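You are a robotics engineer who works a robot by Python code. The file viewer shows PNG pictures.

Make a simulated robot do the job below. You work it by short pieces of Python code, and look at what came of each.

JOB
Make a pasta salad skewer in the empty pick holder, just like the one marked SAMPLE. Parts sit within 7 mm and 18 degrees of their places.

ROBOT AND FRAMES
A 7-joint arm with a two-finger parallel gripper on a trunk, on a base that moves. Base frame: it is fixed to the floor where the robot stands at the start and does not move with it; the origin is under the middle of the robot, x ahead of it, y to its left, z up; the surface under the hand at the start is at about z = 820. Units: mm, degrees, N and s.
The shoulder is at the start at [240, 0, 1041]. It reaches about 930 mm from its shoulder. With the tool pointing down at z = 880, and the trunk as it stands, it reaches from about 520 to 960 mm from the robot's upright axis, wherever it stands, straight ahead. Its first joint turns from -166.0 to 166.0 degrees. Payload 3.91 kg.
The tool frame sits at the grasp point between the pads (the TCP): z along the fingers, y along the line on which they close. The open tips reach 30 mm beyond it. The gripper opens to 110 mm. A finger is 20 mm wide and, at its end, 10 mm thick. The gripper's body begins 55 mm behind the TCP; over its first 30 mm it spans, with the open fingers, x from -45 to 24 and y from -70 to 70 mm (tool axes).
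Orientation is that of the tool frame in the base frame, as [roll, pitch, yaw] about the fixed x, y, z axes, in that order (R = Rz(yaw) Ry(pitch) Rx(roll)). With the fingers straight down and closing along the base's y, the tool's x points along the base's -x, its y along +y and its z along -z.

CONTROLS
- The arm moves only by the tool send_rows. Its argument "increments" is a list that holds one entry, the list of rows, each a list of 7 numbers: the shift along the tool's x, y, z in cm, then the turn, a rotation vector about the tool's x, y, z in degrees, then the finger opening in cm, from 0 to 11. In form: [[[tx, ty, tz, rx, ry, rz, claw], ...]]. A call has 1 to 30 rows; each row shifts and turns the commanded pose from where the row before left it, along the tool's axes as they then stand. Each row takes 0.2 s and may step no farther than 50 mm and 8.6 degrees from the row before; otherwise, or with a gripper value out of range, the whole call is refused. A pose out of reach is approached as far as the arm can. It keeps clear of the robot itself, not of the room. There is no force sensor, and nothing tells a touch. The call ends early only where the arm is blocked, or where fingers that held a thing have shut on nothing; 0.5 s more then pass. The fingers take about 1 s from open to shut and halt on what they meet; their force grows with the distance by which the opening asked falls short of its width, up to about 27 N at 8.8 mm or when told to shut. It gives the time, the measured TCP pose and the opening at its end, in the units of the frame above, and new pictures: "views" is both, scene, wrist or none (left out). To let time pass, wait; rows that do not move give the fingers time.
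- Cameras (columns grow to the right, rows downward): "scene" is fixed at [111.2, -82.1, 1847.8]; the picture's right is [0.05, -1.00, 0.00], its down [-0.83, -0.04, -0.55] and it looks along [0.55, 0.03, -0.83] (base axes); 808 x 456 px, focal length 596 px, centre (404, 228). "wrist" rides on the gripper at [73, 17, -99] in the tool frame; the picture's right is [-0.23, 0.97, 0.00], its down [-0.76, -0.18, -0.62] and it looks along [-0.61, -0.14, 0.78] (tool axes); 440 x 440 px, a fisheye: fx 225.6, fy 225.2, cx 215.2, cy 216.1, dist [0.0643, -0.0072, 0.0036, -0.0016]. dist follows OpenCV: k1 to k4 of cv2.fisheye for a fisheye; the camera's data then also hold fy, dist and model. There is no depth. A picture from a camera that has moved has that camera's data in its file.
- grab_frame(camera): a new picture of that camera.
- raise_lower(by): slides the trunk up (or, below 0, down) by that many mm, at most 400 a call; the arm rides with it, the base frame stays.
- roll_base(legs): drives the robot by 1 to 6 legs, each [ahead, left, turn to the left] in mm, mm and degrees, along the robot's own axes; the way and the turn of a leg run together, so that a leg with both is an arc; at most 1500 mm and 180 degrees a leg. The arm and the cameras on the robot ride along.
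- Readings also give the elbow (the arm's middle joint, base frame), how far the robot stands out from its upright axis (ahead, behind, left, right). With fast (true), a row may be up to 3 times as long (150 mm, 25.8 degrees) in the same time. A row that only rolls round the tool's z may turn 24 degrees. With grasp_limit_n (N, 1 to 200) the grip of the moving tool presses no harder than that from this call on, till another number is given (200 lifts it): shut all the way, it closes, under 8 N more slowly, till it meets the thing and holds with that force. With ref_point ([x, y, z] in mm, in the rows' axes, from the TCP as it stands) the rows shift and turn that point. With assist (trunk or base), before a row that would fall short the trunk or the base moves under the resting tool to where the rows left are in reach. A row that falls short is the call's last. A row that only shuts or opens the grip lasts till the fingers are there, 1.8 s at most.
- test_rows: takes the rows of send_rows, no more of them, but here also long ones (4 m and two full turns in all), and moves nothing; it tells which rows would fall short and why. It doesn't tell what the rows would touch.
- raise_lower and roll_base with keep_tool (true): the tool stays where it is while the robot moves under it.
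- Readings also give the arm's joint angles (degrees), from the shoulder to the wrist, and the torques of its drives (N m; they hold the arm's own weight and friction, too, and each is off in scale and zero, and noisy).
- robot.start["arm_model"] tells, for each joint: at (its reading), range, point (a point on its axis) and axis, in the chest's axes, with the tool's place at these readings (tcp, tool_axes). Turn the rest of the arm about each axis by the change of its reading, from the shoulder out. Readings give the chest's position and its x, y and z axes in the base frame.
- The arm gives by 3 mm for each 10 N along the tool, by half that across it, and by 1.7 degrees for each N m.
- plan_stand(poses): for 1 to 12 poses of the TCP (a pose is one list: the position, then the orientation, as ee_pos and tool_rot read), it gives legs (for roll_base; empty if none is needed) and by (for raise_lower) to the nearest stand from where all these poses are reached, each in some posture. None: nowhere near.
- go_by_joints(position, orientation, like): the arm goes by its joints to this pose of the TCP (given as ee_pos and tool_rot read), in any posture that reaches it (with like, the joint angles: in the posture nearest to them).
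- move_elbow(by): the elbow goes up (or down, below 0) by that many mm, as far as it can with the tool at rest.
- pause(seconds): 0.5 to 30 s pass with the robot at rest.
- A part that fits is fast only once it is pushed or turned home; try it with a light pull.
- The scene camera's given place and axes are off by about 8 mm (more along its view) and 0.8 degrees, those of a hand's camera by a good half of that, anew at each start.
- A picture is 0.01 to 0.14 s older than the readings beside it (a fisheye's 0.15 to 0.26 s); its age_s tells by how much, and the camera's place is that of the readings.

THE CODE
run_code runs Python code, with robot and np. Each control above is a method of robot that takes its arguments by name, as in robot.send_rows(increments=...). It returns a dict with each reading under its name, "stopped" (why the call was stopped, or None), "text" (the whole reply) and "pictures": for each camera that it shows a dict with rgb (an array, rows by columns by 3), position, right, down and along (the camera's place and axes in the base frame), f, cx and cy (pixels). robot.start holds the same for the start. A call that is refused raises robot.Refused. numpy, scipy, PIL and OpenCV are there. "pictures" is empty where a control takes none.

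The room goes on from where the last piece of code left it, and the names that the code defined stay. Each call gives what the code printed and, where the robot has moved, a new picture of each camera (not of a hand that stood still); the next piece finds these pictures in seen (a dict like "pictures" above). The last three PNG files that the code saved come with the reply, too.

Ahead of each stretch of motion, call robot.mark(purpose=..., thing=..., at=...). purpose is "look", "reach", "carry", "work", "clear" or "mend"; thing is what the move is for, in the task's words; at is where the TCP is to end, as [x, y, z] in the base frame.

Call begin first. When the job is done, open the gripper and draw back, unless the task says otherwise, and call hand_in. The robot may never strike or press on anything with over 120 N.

Request:
begin()

```text
The code runs in /workdir/runs/start0.
time: 0.0
ee_pos: [543.9, -23.0, 1151.9]
tool_rot: [-180.0, 0.0, -180.0]
opening: 109.9
joint angles: [-60.8, 110.5, 47.9, 116.7, 49.4, 113.8, 107.2]
joint torques: [-0.38, 12.24, -5.73, -3.57, -0.06, -0.14, 0.08]
elbow: [425.5, 273.1, 1188.1]
trunk travel left (down, up): [-556.0, 127.0]
robot x, y, heading: [-0.3, -1.6, 0.2]
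stands out: [589.0, 340.0, 342.0, 340.0]
chest position: [138.7, 0.2, 1041.9]
chest axes: [[1.0, 0.0, 0.0], [0.0, 1.0, 0.0], [0.0, 0.0, 1.0]]
at 0 s; pictures: scene, wrist
```

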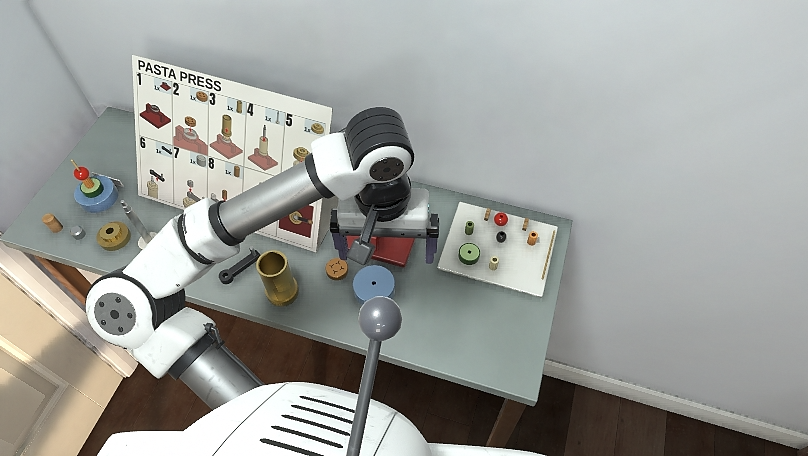

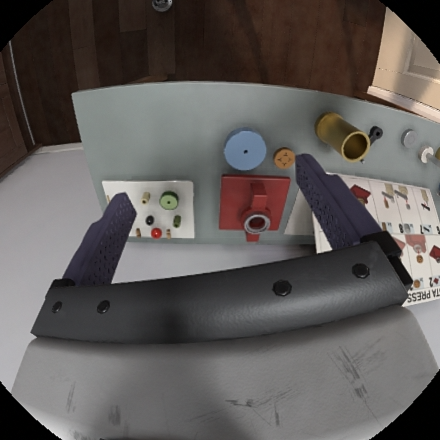

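```python
from PIL import Image
import cv2
print(robot.start.keys())
print(robot.start['arm_model'])
P=robot.start['pictures']
for k,v in P.items():
    print(k,{a:b for a,b in v.items() if a!='rgb'})
def crop(pic,box,s,name):
    im=Image.fromarray(pic['rgb'] if isinstance(pic,dict) else pic).crop(box)
    im=im.resize((int(im.width*s),int(im.height*s)),Image.BICUBIC); im.save(name)
crop(P['scene'],(50,140,150,230),9,'a.png')
crop(P['scene'],(425,190,575,310),7,'b.png')
crop(P['wrist'],(90,110,320,260),5,'c.png')
```

```text
dict_keys(['stopped', 'text', 'time', 'ee_pos', 'tool_rot', 'opening', 'joint angles', 'joint torques', 'elbow', 'trunk travel left (down, up)', 'robot x, y, heading', 'stands out', 'chest position', 'chest axes', 'pictures', 'arm_model'])
{'at': [-60.76, 110.46, 47.86, 116.71, 49.45, 113.85, 107.16], 'range': [[-164.0, 164.0], [-66.0, 124.0], [-147.0, 147.0], [2.0, 147.0], [-164.0, 164.0], [-115.0, 115.0], [-172.0, 172.0]], 'point': [[100.0, 0.0, 100.0], [100.0, 0.0, 0.0], [149.4, 88.3, 37.7], [283.5, 274.3, 148.0], [337.5, 190.4, 215.6], [403.6, -23.5, 314.6], [403.6, -23.5, 244.6]], 'axis': [[0.0, 0.0, -1.0], [0.8726, -0.4884, 0.0], [0.4576, 0.8176, 0.3495], [0.7121, -0.1016, -0.6947], [0.27, -0.8738, 0.4045], [0.9554, 0.2953, 0.0002], [0.0003, -0.0002, -1.0]], 'slides': [False, False, False, False, False, False, False], 'tcp': [403.7, -23.5, 109.6], 'tool_axes': [[-1.0, -0.0003, -0.0003], [-0.0003, 1.0, -0.0002], [0.0003, -0.0002, -1.0]]}
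scene {'position': array([ 111.2,  -82.1, 1847.8]), 'right': array([ 0.0517, -0.9987,  0.    ]), 'down': array([-0.8329, -0.0431, -0.5517]), 'along': array([ 0.5509,  0.0285, -0.8341]), 'f': 595.7, 'cx': 404.0, 'cy': 228.0, 'age_s': 0.116}
wrist {'position': array([ 470.4,   -6. , 1248.6]), 'right': array([0.2263, 0.974 , 0.0016]), 'down': array([ 0.7618, -0.1781,  0.6228]), 'along': array([ 0.607 , -0.1397, -0.7823]), 'f': 225.6, 'cx': 215.2, 'cy': 216.1, 'fy': 225.2, 'dist': array([ 0.0643, -0.0072,  0.0036, -0.0016]), 'model': 'fisheye', 'age_s': 0.232}
at 0 s; pictures: a.png, b.png, c.png
```

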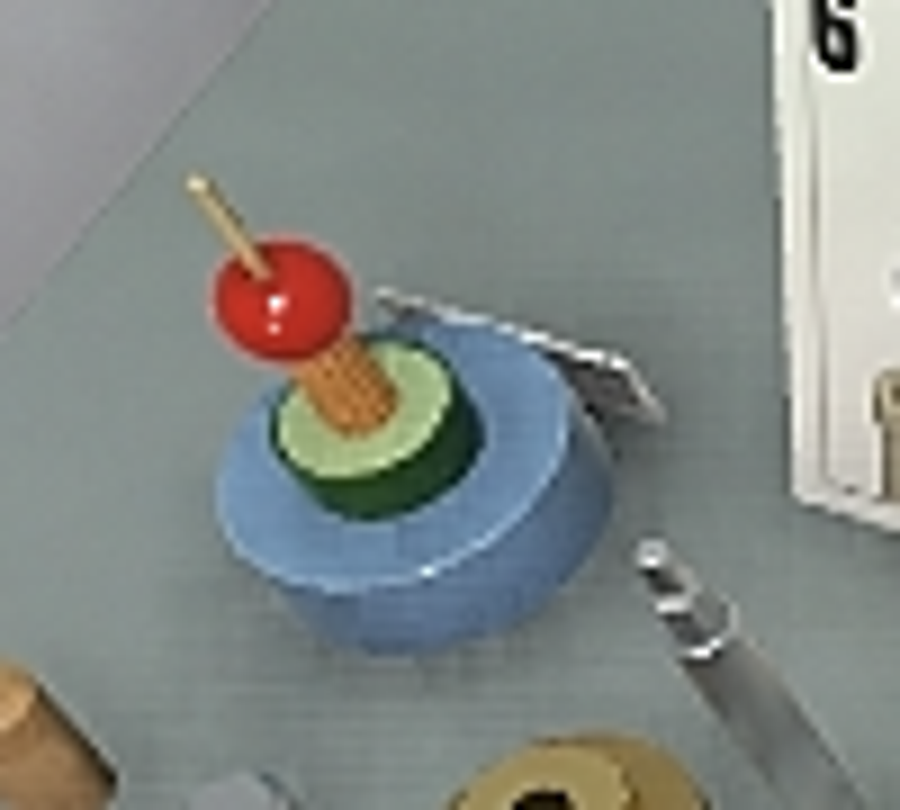

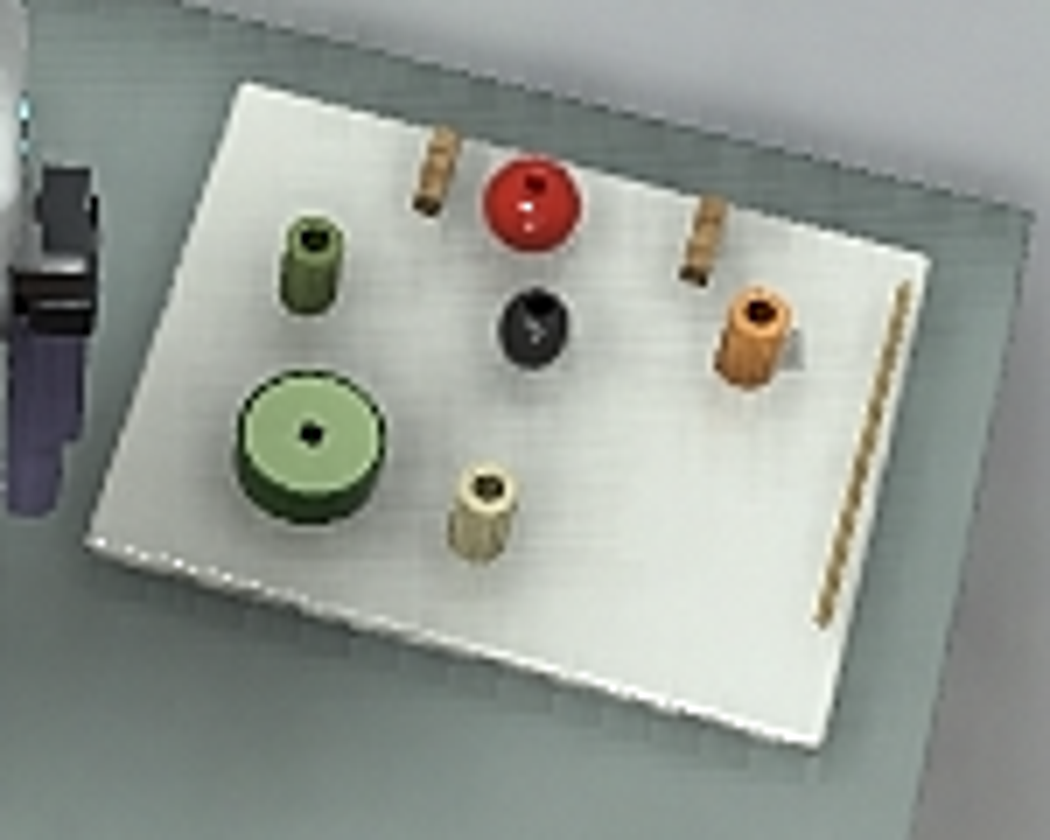

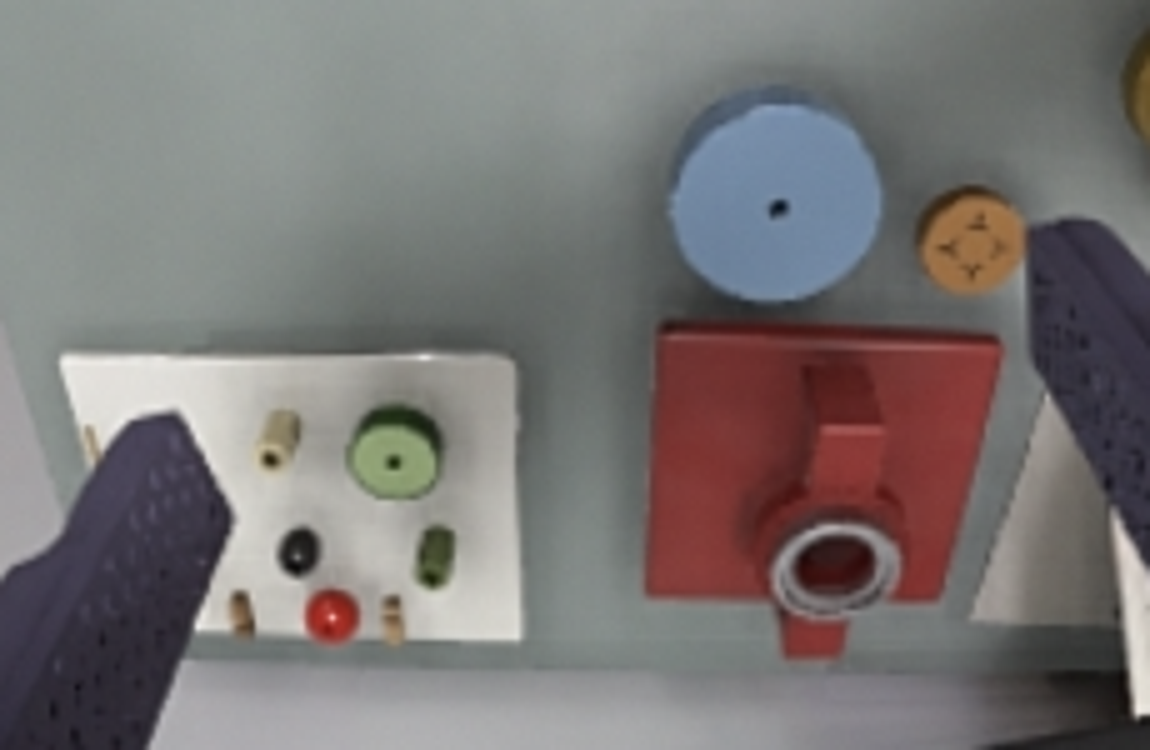

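```python
from scipy.spatial.transform import Rotation as Rot
from scipy.optimize import least_squares
np.set_printoptions(precision=2,suppress=True,linewidth=150)
def camR(p): return np.array([p['right'],p['down'],p['along']]).T
def rayc(p,u,v):
    if p.get('model')=='fisheye':
        K=np.array([[p['f'],0,p['cx']],[0,p['fy'],p['cy']],[0,0,1.]])
        xd=np.array([(u-p['cx'])/p['f'],(v-p['cy'])/p['fy']]); td=np.linalg.norm(xd); t=td; k=p['dist']
        for i in range(20):
            t-= (t*(1+k[0]*t**2+k[1]*t**4+k[2]*t**6+k[3]*t**8)-td)/(1+3*k[0]*t**2+5*k[1]*t**4+7*k[2]*t**6+9*k[3]*t**8)
        return np.array([*(xd/max(td,1e-9)*np.sin(t)),np.cos(t)])
    d=np.array([(u-p['cx'])/p['f'],(v-p['cy'])/p['f'],1.]); return d/np.linalg.norm(d)
def ray(p,u,v): return np.array(p['position'],float), camR(p)@rayc(p,u,v)
def atz(p,u,v,z):
    o,d=ray(p,u,v); return o+d*(z-o[2])/d[2]
def proj(p,X):
    c=(np.asarray(X,float)-p['position'])@camR(p)
    if p.get('model')=='fisheye':
        r=np.hypot(c[...,0],c[...,1]); t=np.arctan2(r,c[...,2]); k=p['dist']
        td=t*(1+k[0]*t**2+k[1]*t**4+k[2]*t**6+k[3]*t**8)
        return np.stack([p['cx']+p['f']*td*c[...,0]/r,p['cy']+p['fy']*td*c[...,1]/r],-1)
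    return np.stack([p['cx']+p['f']*c[...,0]/c[...,2],p['cy']+p['f']*c[...,1]/c[...,2]],-1)
def tri(rays):
    A=np.zeros((3,3));b=np.zeros(3)
    for o,d in rays:
        M=np.eye(3)-np.outer(d,d);A+=M;b+=M@o
    X=np.linalg.solve(A,b)
    return X,[round(np.linalg.norm(np.cross(X-o,d)),1) for o,d in rays]
def avg(cam,n=8):
    ps=[robot.grab_frame(camera=cam)['pictures'][cam] for i in range(n)]
    p=dict(ps[-1]); p['rgb']=np.clip(np.mean([q['rgb'].astype(float) for q in ps],0)+.5,0,255).astype(np.uint8); return p
S0=avg('scene');W0=avg('wrist')
def sb(x,y): return (425+(x+.5)/7-.5,190+(y+.5)/7-.5)
def wc(x,y): return (90+(x+.5)/5-.5,110+(y+.5)/5-.5)
for n,a,b in [('cuc',(311,434),(394,462)),('yel',(488,486),(270,459)),('tom',(532,204),(332,617)),('corner',(88,541),(516,357)),('c2',(818,743),(61,355)),('c3',(243,85),(522,639))]:
    print(n,tri([ray(S0,*sb(*a)),ray(W0,*wc(*b))]))
print('hole',tri([ray(S0,373.5,283),ray(W0,*wc(779,208))]))
print('pick',atz(S0,*sb(905,283),830),atz(S0,*sb(823,628),830))
crop(S0,(50,140,150,230),9,'a.png')
crop(S0,(425,190,575,310),7,'b.png')
crop(S0,(310,200,450,320),7,'c.png')
print(robot.start['time'], robot.grab_frame(camera='scene')['text'])
```

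```text
cuc (array([ 740.28, -181.06,  816.96]), [np.float64(1.3), np.float64(1.3)])
yel (array([ 712.09, -228.28,  838.45]), [np.float64(1.7), np.float64(1.7)])
tom (array([ 823.24, -247.39,  820.18]), [np.float64(0.3), np.float64(0.3)])
corner (array([ 720.7 , -118.18,  780.26]), [np.float64(2.9), np.float64(2.9)])
c2 (array([ 646.2 , -318.95,  815.76]), [np.float64(3.4), np.float64(3.4)])
c3 (array([ 883.96, -162.87,  792.91]), [np.float64(0.9), np.float64(0.9)])
hole (array([651.  ,   9.63, 830.23]), [np.float64(5.2), np.float64(5.2)])
pick [ 794.37 -353.47  830.  ] [ 678.27 -320.86  830.  ]
0.0 taken
at 0 s; pictures: a.png, b.png, c.png
```

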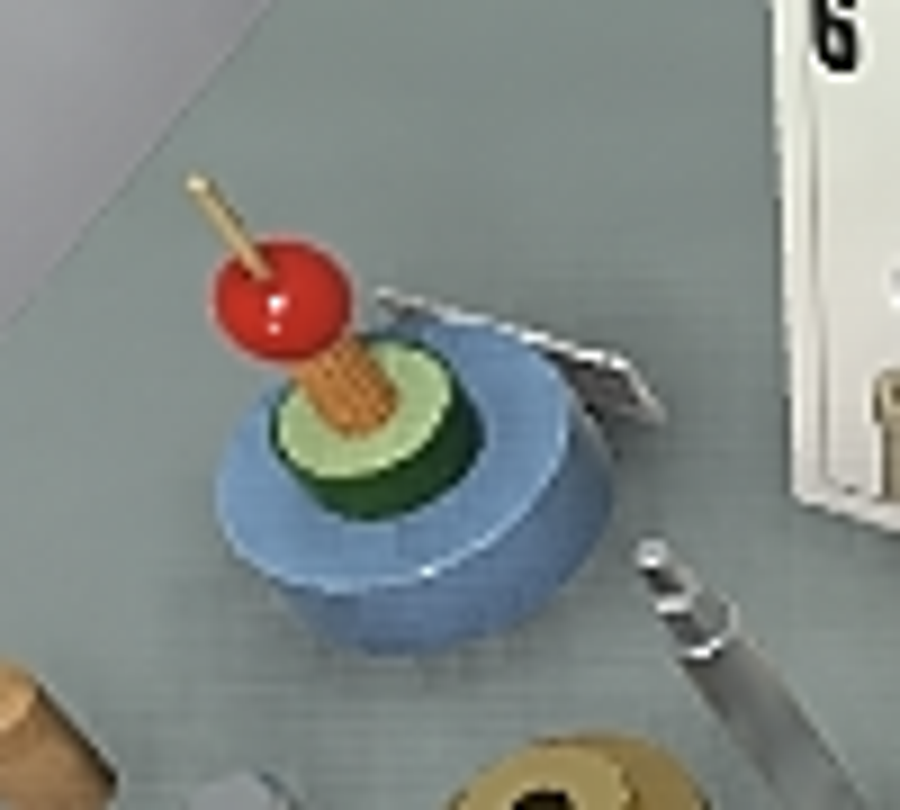

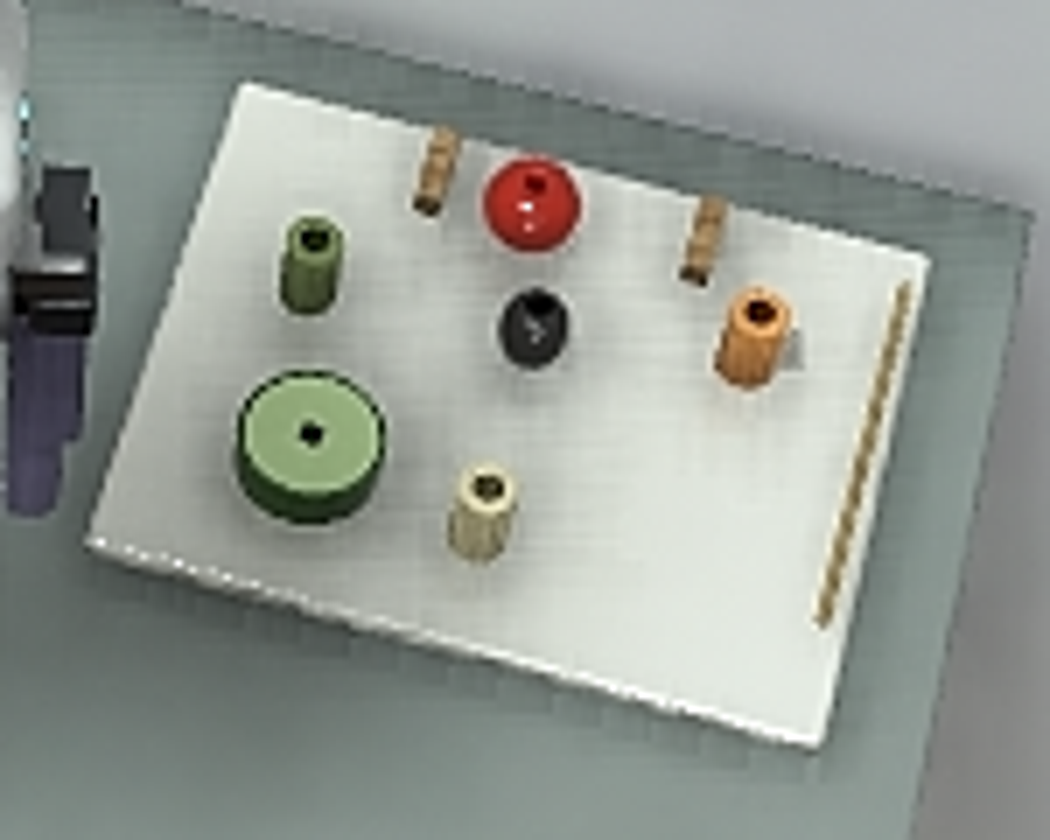

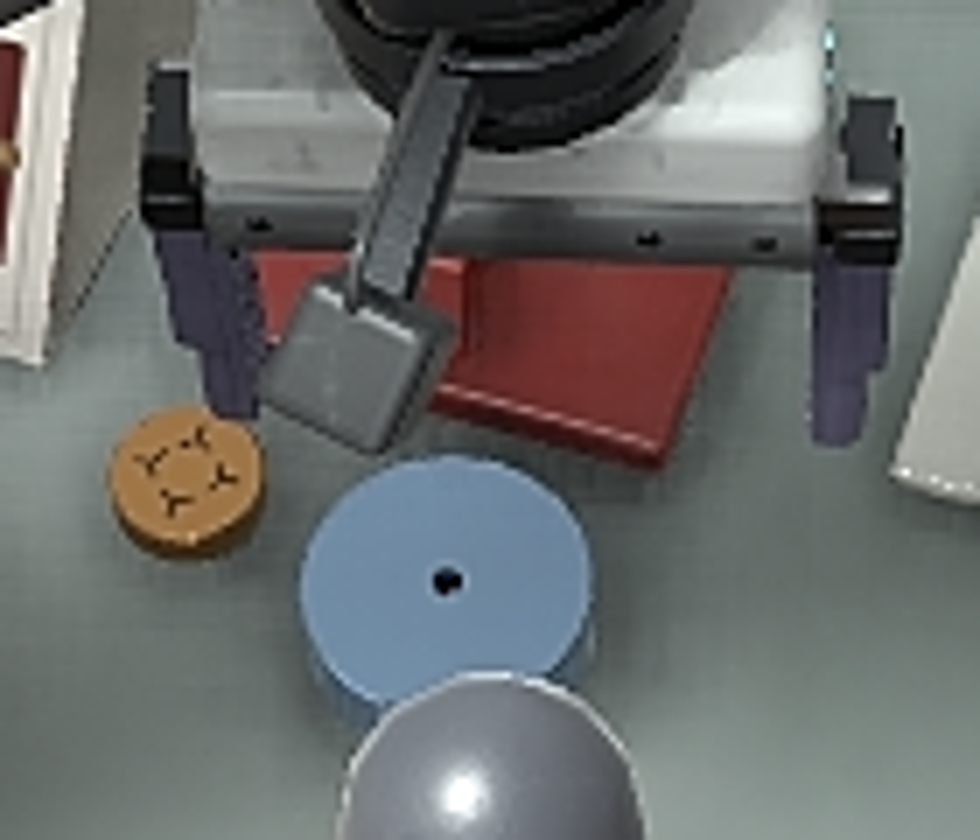

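```python
def sa(x,y): return (50+(x+.5)/9-.5,140+(y+.5)/9-.5)
def circfit(P):
    P=np.array(P)[:,:2];A=np.c_[2*P,np.ones(len(P))];s=np.linalg.lstsq(A,(P**2).sum(1),rcond=None)[0];return s[:2],np.sqrt(s[2]+s[:2]@s[:2])
top=[(216,495),(240,553),(300,586),(370,589),(428,571),(500,528),(550,470),(567,420),(550,365),(500,330),(240,430)]
bot=[(340,644),(400,656),(470,645),(550,600),(600,540),(612,490)]
for z in (850,855,860,865):
    c,r=circfit([atz(S0,*sa(*q),z) for q in top]);print(z,c,r,[round(np.linalg.norm(atz(S0,*sa(*q),820)[:2]-c),1) for q in bot])
c,r=circfit([atz(S0,*sa(*q),856) for q in top])
def hz(p,uv,c):
    o,d=ray(p,*uv);t=(c-o[:2])@d[:2]/(d[:2]@d[:2]);X=o+t*d;return X
for n,q in [('cuctop',(362,408)),('tom',(283,300)),('tomtop',(265,273)),('tip',(195,180))]: print(n,hz(S0,sa(*q),c))
for n,q,z in [('cuc',(311,434),844),('orange',(760,312),856),('orangebot',(746,365),826),('tom',(532,204),840),('olive',(534,328),837),('yel',(488,486),856),('green',(315,239),856)]: print(n,atz(S0,*sb(*q),z))
print('hole',atz(S0,373.4,282.6,856))
for q in [(0,237),(107,107),(572,220),(535,404)]: print(atz(S0,*q,820))
AM=robot.start['arm_model']
def fk(q,chest=np.array([138.7,0.2,1041.9]),pts=False):
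    R=np.eye(3);t=np.zeros(3);PP=[]
    for i in range(7):
        p=np.array(AM['point'][i]);a=np.array(AM['axis'][i]);a=a/np.linalg.norm(a)
        PP.append(R@p+t+chest)
        Ri=Rot.from_rotvec(a*np.radians(q[i]-AM['at'][i])).as_matrix()
        t=t+R@(p-Ri@p);R=R@Ri
    out=(R@np.array(AM['tcp'])+t+chest,R@np.array(AM['tool_axes']).T)
    return out+(np.array(PP),) if pts else out
print(fk(AM['at'],pts=True))
Image.fromarray(S0['rgb']).resize((1616,912),Image.BICUBIC).save('a.png')
crop(W0,(0,0,440,440),3,'b.png')
```

```text
850 [832.34 608.07] 39.01105035146971 [np.float64(36.9), np.float64(36.9), np.float64(36.9), np.float64(36.6), np.float64(37.4), np.float64(38.0)]
855 [828.73 604.61] 38.81556503201245 [np.float64(35.1), np.float64(33.3), np.float64(32.1), np.float64(31.8), np.float64(34.0), np.float64(36.3)]
860 [825.11 601.15] 38.62007971256144 [np.float64(34.0), np.float64(30.1), np.float64(27.5), np.float64(27.1), np.float64(31.0), np.float64(35.3)]
865 [821.5  597.69] 38.424594393069825 [np.float64(33.6), np.float64(27.5), np.float64(22.9), np.float64(22.4), np.float64(28.6), np.float64(34.9)]
cuctop [828.26 603.65 872.53]
tom [828.1  603.82 912.06]
tomtop [828.26 603.65 921.37]
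tip [827.9  604.02 953.58]
cuc [ 725.24 -178.48  844.  ]
orange [ 764.91 -304.67  856.  ]
orangebot [ 766.13 -306.12  826.  ]
tom [ 809.84 -244.14  840.  ]
olive [ 768.56 -243.57  837.  ]
yel [ 703.64 -225.91  856.  ]
green [ 783.35 -179.02  856.  ]
hole [640.25   2.94 856.  ]
[725.19 778.22 820.  ]
[1099.52  679.71  820.  ]
[ 828.15 -396.12  820.  ]
[ 437.12 -292.23  820.  ]
(array([ 542.4,  -23.3, 1151.5]), array([[-1., -0.,  0.],
       [-0.,  1., -0.],
       [-0., -0., -1.]]), array([[ 238.7,    0.2, 1141.9],
       [ 238.7,    0.2, 1041.9],
       [ 288.1,   88.5, 1079.6],
       [ 422.2,  274.5, 1189.9],
       [ 476.2,  190.6, 1257.5],
       [ 542.3,  -23.3, 1356.5],
       [ 542.3,  -23.3, 1286.5]]))
at 0 s; pictures: a.png, b.png
```

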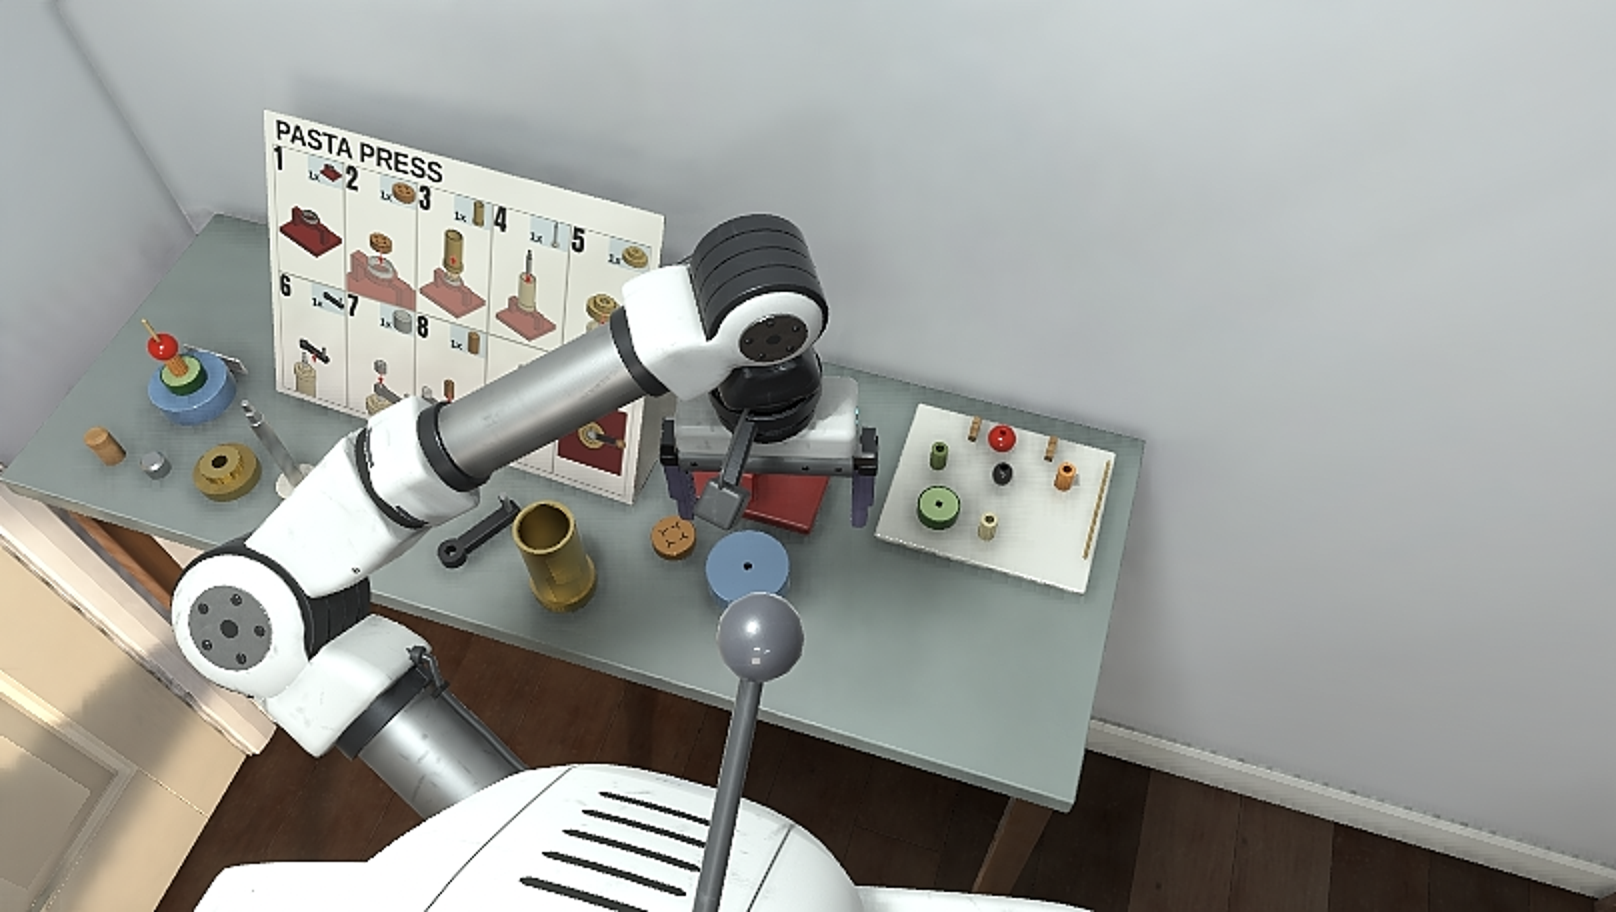

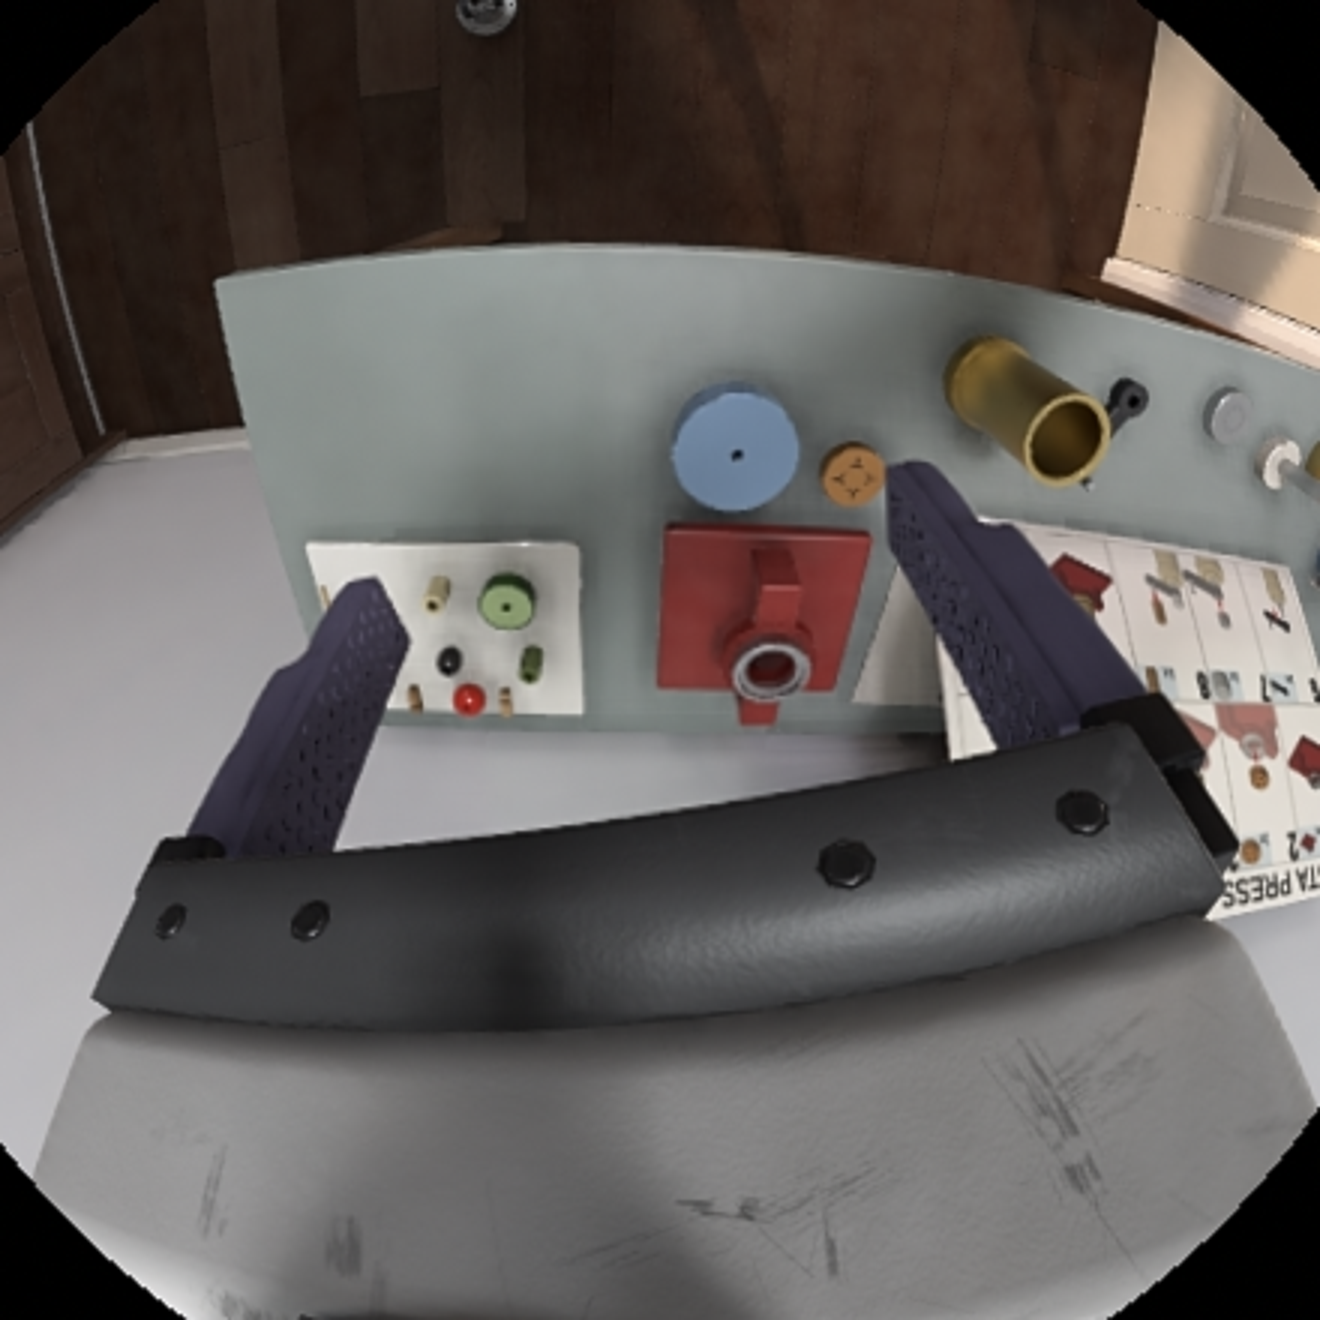

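```python
def multi(items,name,interp=Image.BICUBIC):
    ims=[]
    for pic,box,s in items:
        im=Image.fromarray(pic['rgb'] if isinstance(pic,dict) else pic).crop(box); ims.append(im.resize((int(im.width*s),int(im.height*s)),interp))
    W=sum(i.width for i in ims);H=max(i.height for i in ims);o=Image.new('RGB',(W,H));x=0
    for i in ims:o.paste(i,(x,0));x+=i.width
    o.save(name)
multi([(S0,(532,224,564,286),14),(S0,(62,152,94,184),14),(W0,(98,186,122,212),14)],'a.png')
multi([(W0,(90,180,150,250),10),(W0,(285,145,345,215),10)],'b.png')
Wt=dict(W0);Wt['position']=np.array([73,17,-99.]);D=np.diag([-1,1,-1.])
for k in('right','down','along'):Wt[k]=D@W0[k]
def aty(p,u,v,y):
    o,d=ray(p,u,v);return o+d*(y-o[1])/d[1]
for q,y in [((378/3,578/3),-55),((410/3,640/3),-55),((887/3,466/3),55),((890/3,545/3),55)]: print(aty(Wt,q[0]-.33,q[1]-.33,y))
r=robot.grab_frame(camera='wrist');print(r.keys())
```

```text
[ 14.23 -55.    17.8 ]
[ -2.68 -55.    17.5 ]
[ 8.11 55.   32.62]
[-12.    55.    32.71]
dict_keys(['stopped', 'text', 'taken', 'pictures'])
at 0 s; pictures: a.png, b.png
```

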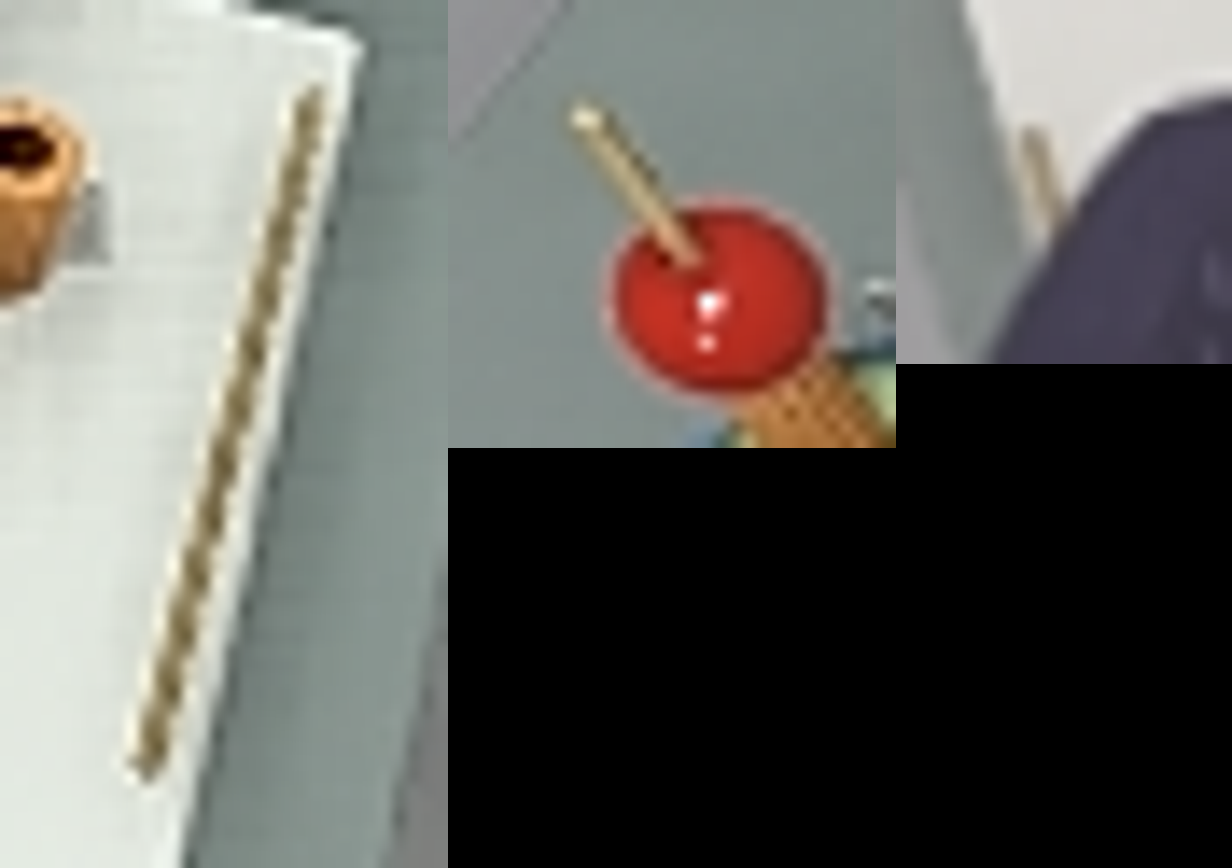

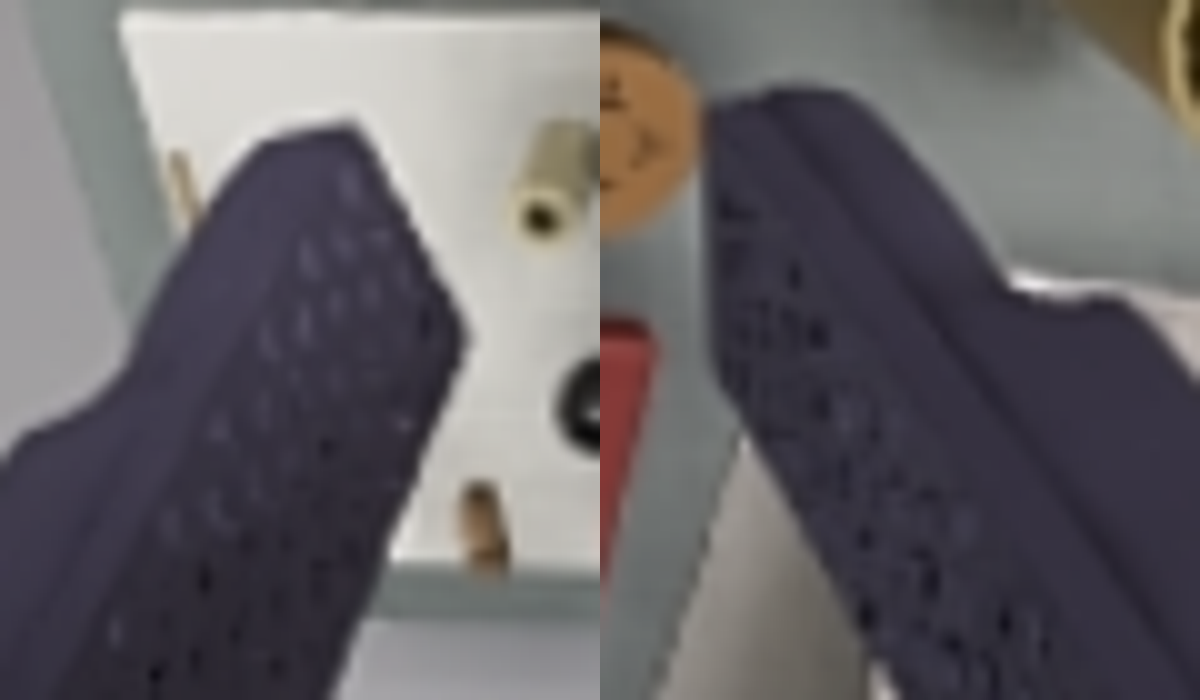

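```python
UP=np.array([0,0,1.])
def RR(yaw,a):
    y,a=np.radians([yaw,a]);e=np.array([np.cos(y),np.sin(y),0])
    z=np.sin(a)*e-np.cos(a)*UP;x=np.cos(a)*e+np.sin(a)*UP
    return np.array([x,np.cross(z,x),z]).T
def eul(R): return Rot.from_matrix(R).as_euler('xyz',degrees=True)
def Rm(e): return Rot.from_euler('xyz',e,degrees=True).as_matrix()
cmd={'p':np.array(robot.start['ee_pos'],float),'R':Rm(robot.start['tool_rot']),'o':110.}
def torows(poses):
    p,R=cmd['p'],cmd['R'];rows=[]
    for q,Q,o in poses:
        rows.append([float(v) for v in [*(R.T@(q-p)/10),*Rot.from_matrix(R.T@Q).as_rotvec(degrees=True),o/10]]);p,R=q,Q
    return rows
def test(poses):
    r=robot.test_rows(increments=[torows(poses)]);print(r['text']);return r
F=[dict(p=np.array(robot.start['ee_pos']),R=Rm(robot.start['tool_rot']),o=robot.start['opening'],w=W0,s=S0,cp=cmd['p'].copy(),cR=cmd['R'].copy(),r=robot.start)]
def rec(r):
    f=dict(p=np.array(r['ee_pos']),R=Rm(r['tool_rot']),o=r['opening'],cp=cmd['p'].copy(),cR=cmd['R'].copy(),r=r)
    f['w']=robot.grab_frame(camera='wrist')['pictures']['wrist'];f['s']=robot.grab_frame(camera='scene')['pictures']['scene']
    F.append(f)
    print('F',len(F)-1,'t',r['time'],'stop',r['stopped'],'p',f['p'],'err',f['p']-cmd['p'],'rerr',Rot.from_matrix(f['R']@cmd['R'].T).as_rotvec(degrees=True),'open',r['opening'])
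    print('   q',r['joint angles'],'tq',r['joint torques'],'elbow',r['elbow'],'chest',r['chest position'],'cam',f['R'].T@(f['w']['position']-f['p']))
    if r['stopped']: print(r['text'])
    return f
import time
def send(poses,**kw):
    r=robot.send_rows(increments=[torows(poses)],**kw)
    cmd['p'],cmd['R'],cmd['o']=np.array(poses[-1][0],float),poses[-1][1],poses[-1][2]
    time.sleep(0.3)
    return rec(r)
def line(p,R,o=None,n=None,v=30,w=6,ease=True):
    p=np.array(p,float);o=cmd['o'] if o is None else o
    rv=Rot.from_matrix(cmd['R'].T@R).as_rotvec()
    if n is None: n=int(max(2,np.ceil(np.linalg.norm(p-cmd['p'])/v),np.ceil(np.degrees(np.linalg.norm(rv))/w)))
    return [(cmd['p']+(p-cmd['p'])*s,cmd['R']@Rot.from_rotvec(rv*s).as_matrix(),o) for s in prof(n,ease)]
def prof(n,ease=True):
    w=np.ones(n)
    if ease and n>=3: w[0]=w[-1]=.5
    return np.cumsum(w)/w.sum()
Rg=RR(-15.7,35); G=np.array([724,-334,828.]); pg=G-Rg@np.array([-9,0,28.])
print(pg)
for yaw in(-60,-80,-100):
    Ri=RR(yaw,-55);pi=np.array([645,3,898.])-Ri@np.array([-9,0,28.])
    test([(np.array([600,-150,1060.]),RR(-95,10),40),(pg+[-30,8,90],Rg,30),(pg,Rg,30),(pg+[-20,5,100],Rg,0),(pi+[0,0,60],Ri,0),(pi,Ri,0)])
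```

```text
[ 715.64 -331.65  856.1 ]
would fall short: row 5 (row 5: joint 2, 6 at its end (1 is at the shoulder); short by 17.0 mm and 6.0 degrees; another posture of the arm reaches the last pose; with assist the robot looks for a place from which the rows are in reach)
would fall short: row 5 (row 5: joint 2, 6 at its end (1 is at the shoulder); short by 13.0 mm and 5.0 degrees; another posture of the arm reaches the last pose; with assist the robot looks for a place from which the rows are in reach)
every row is in reach
at 0 s; pictures: scene, wrist
```

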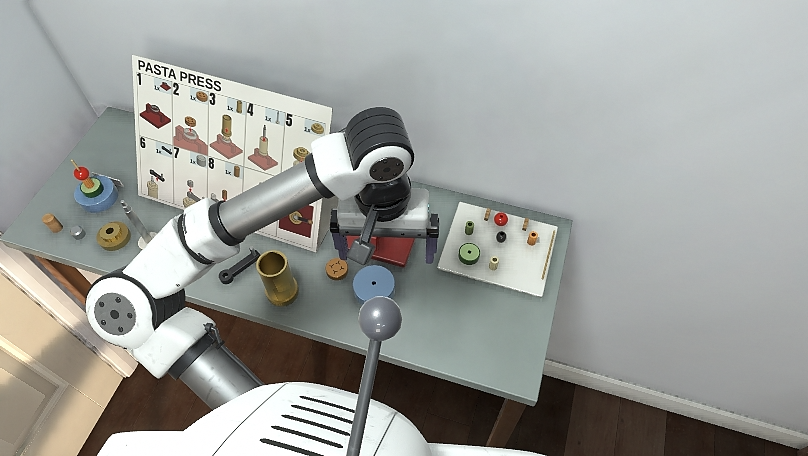

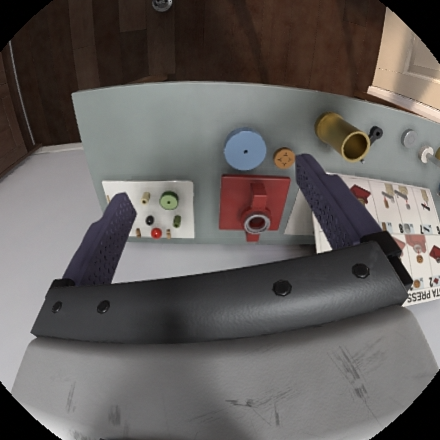

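```python
RG=np.array(AM['range'])
def ikstep(q,p,R,chest):
    def f(x):
        a,B=fk(x,chest);return np.r_[a-p,Rot.from_matrix(B@R.T).as_rotvec(degrees=True)*3,0.03*(x-q)]
    s=least_squares(f,np.clip(q,RG[:,0]+.01,RG[:,1]-.01),bounds=(RG[:,0],RG[:,1]));return s.x,np.linalg.norm(s.fun[:6])
def sim(poses,q=None,chest=np.array([140,0.2,1041.9])):
    q=np.array(F[-1]['r']['joint angles']) if q is None else q;p0,R0=cmd['p'],cmd['R']
    for p,R,o in poses:
        rv=Rot.from_matrix(R0.T@R).as_rotvec();em=0
        for s in np.linspace(0,1,9)[1:]:
            q,e=ikstep(q,p0+(p-p0)*s,R0@Rot.from_rotvec(rv*s).as_matrix(),chest);em=max(em,e)
        PP=fk(q,chest,True)[2];print(q.round(0),round(em,1),'elbow',PP[3].round(0),'wrist',PP[5].round(0));p0,R0=p,R
for a,yaw in((35,-100),(45,-90),(45,-100),(40,-110)):
    print(a,yaw)
    Rg=RR(-15.7,a); pg=G-Rg@np.array([-9,0,28.])
    Ri=RR(yaw,a-90);pi=np.array([645,3,898.])-Ri@np.array([-9,0,28.])
    PS=[(np.array([600,-150,1060.]),RR(-95,10),40),(pg+[-30,8,90],Rg,30),(pg,Rg,30),(pg+[-20,5,100],Rg,0),(pi+[0,0,60],Ri,0),(pi,Ri,0)]
    sim(PS);test(PS)
```

```text
35 -100
[-52. 124.  73. 116.  48.  79.  27.] 0.0 elbow [ 446.  211. 1252.] wrist [ 603. -115. 1262.]
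[-16. 123. 101. 115. 101.  64. -91.] 0.0 elbow [ 545.   50. 1230.] wrist [ 573. -292. 1114.]
[-10. 114. 111. 110. 113.  61. -95.] 0.0 elbow [ 576.   28. 1174.] wrist [ 603. -300. 1024.]
[-16. 123. 100. 112.  99.  64. -88.] 0.0 elbow [ 545.   49. 1230.] wrist [ 583. -295. 1124.]
[-31. 124. 104. 120.  83. 115.  20.] 0.0 elbow [ 519.  125. 1236.] wrist [ 611. -190. 1084.]
[-27. 118. 111. 121.  88. 112.  15.] 0.0 elbow [ 543.  119. 1200.] wrist [ 611. -190. 1024.]
every row is in reach
45 -90
[-52. 124.  73. 116.  48.  79.  27.] 0.0 elbow [ 446.  211. 1252.] wrist [ 603. -115. 1262.]
[ -16.  120.  100.  121.  117.   69. -101.] 0.0 elbow [ 553.   56. 1214.] wrist [ 542. -283. 1089.]
[ -11.  110.  111.  116.  129.   66. -105.] 0.0 elbow [ 582.   35. 1155.] wrist [ 572. -291.  999.]
[-16. 120.  99. 119. 115.  68. -99.] 0.0 elbow [ 552.   56. 1216.] wrist [ 552. -286. 1099.]
[-35. 124. 100. 115.  76. 111.  18.] 0.0 elbow [ 509.  145. 1235.] wrist [ 645. -168. 1116.]
[-32. 118. 107. 117.  81. 108.  14.] 0.0 elbow [ 531.  142. 1203.] wrist [ 645. -168. 1056.]
every row is in reach
45 -100
[-52. 124.  73. 116.  48.  79.  27.] 0.0 elbow [ 446.  211. 1252.] wrist [ 603. -115. 1262.]
[ -16.  120.  100.  121.  117.   69. -101.] 0.0 elbow [ 553.   56. 1214.] wrist [ 542. -283. 1089.]
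[ -11.  110.  111.  116.  129.   66. -105.] 0.0 elbow [ 582.   35. 1155.] wrist [ 572. -291.  999.]
[-16. 120.  99. 119. 115.  68. -99.] 0.0 elbow [ 552.   56. 1216.] wrist [ 552. -286. 1099.]
[-37. 124.  98. 121.  81. 109.  24.] 0.0 elbow [ 501.  155. 1239.] wrist [ 615. -166. 1116.]
[-34. 119. 105. 122.  86. 106.  19.] 0.0 elbow [ 525.  151. 1207.] wrist [ 615. -166. 1056.]
every row is in reach
40 -110
[-52. 124.  73. 116.  48.  79.  27.] 0.0 elbow [ 446.  211. 1252.] wrist [ 603. -115. 1262.]
[-16. 121. 100. 118. 109.  66. -96.] 0.0 elbow [ 548.   53. 1224.] wrist [ 557. -287. 1102.]
[ -11.  112.  111.  113.  121.   63. -100.] 0.0 elbow [ 578.   32. 1166.] wrist [ 587. -295. 1012.]
[-16. 121.  99. 116. 107.  66. -94.] 0.0 elbow [ 548.   53. 1225.] wrist [ 567. -290. 1112.]
[-37. 124.  98. 127.  88. 110.  27.] 0.0 elbow [ 501.  154. 1239.] wrist [ 582. -170. 1101.]
[-33. 119. 106. 127.  93. 108.  22.] 0.0 elbow [ 527.  147. 1205.] wrist [ 582. -170. 1041.]
every row is in reach
at 0 s; pictures: scene, wrist
```

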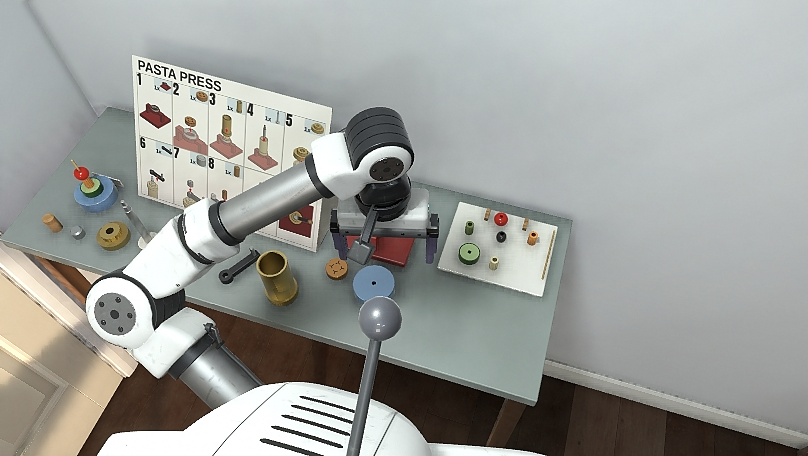

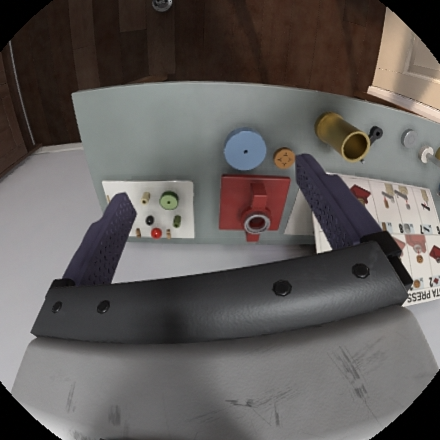

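```python
Rg=RR(-15.7,40); pg=G-Rg@np.array([-9,0,28.])
robot.mark(purpose='reach',thing='pick',at=[float(v) for v in pg])
send(line([600,-150,1060],RR(-100,12),50,w=7))
send(line([655,-270,990],RR(-45,28),50,w=7))
crop(F[1]['w'],(0,0,440,440),3,'a.png');crop(F[2]['w'],(0,0,440,440),3,'b.png');crop(F[1]['s'],(0,0,808,456),2,'c.png')
```

```text
F 1 t 3.0 stop None p [ 600.2 -151.  1059.2] err [ 0.2 -1.  -0.8] rerr [-0.   0.  -0.2] open 49.9
   q [-47.2, 109.7, 66.6, 116.1, 56.6, 89.9, 24.0] tq [-0.75, 12.6, -7.49, -2.65, -0.18, -0.5, 0.04] elbow [492.9, 222.4, 1176.7] chest [138.6, 0.2, 1041.6] cam [ 72.25  18.7  -98.43]
F 2 t 5.3 stop None p [ 654.3 -273.3  988.7] err [-0.7 -3.3 -1.3] rerr [-0.12  0.26 -0.04] open 49.9
   q [-32.8, 107.1, 78.9, 119.8, 89.6, 70.8, -47.1] tq [-0.5, 14.23, -8.64, -2.73, 0.24, -0.47, 0.12] elbow [547.2, 156.3, 1153.1] chest [140.7, -0.1, 1040.4] cam [ 71.7   15.54 -99.43]
at 5 s; pictures: scene, wrist, a.png, b.png, c.png
```

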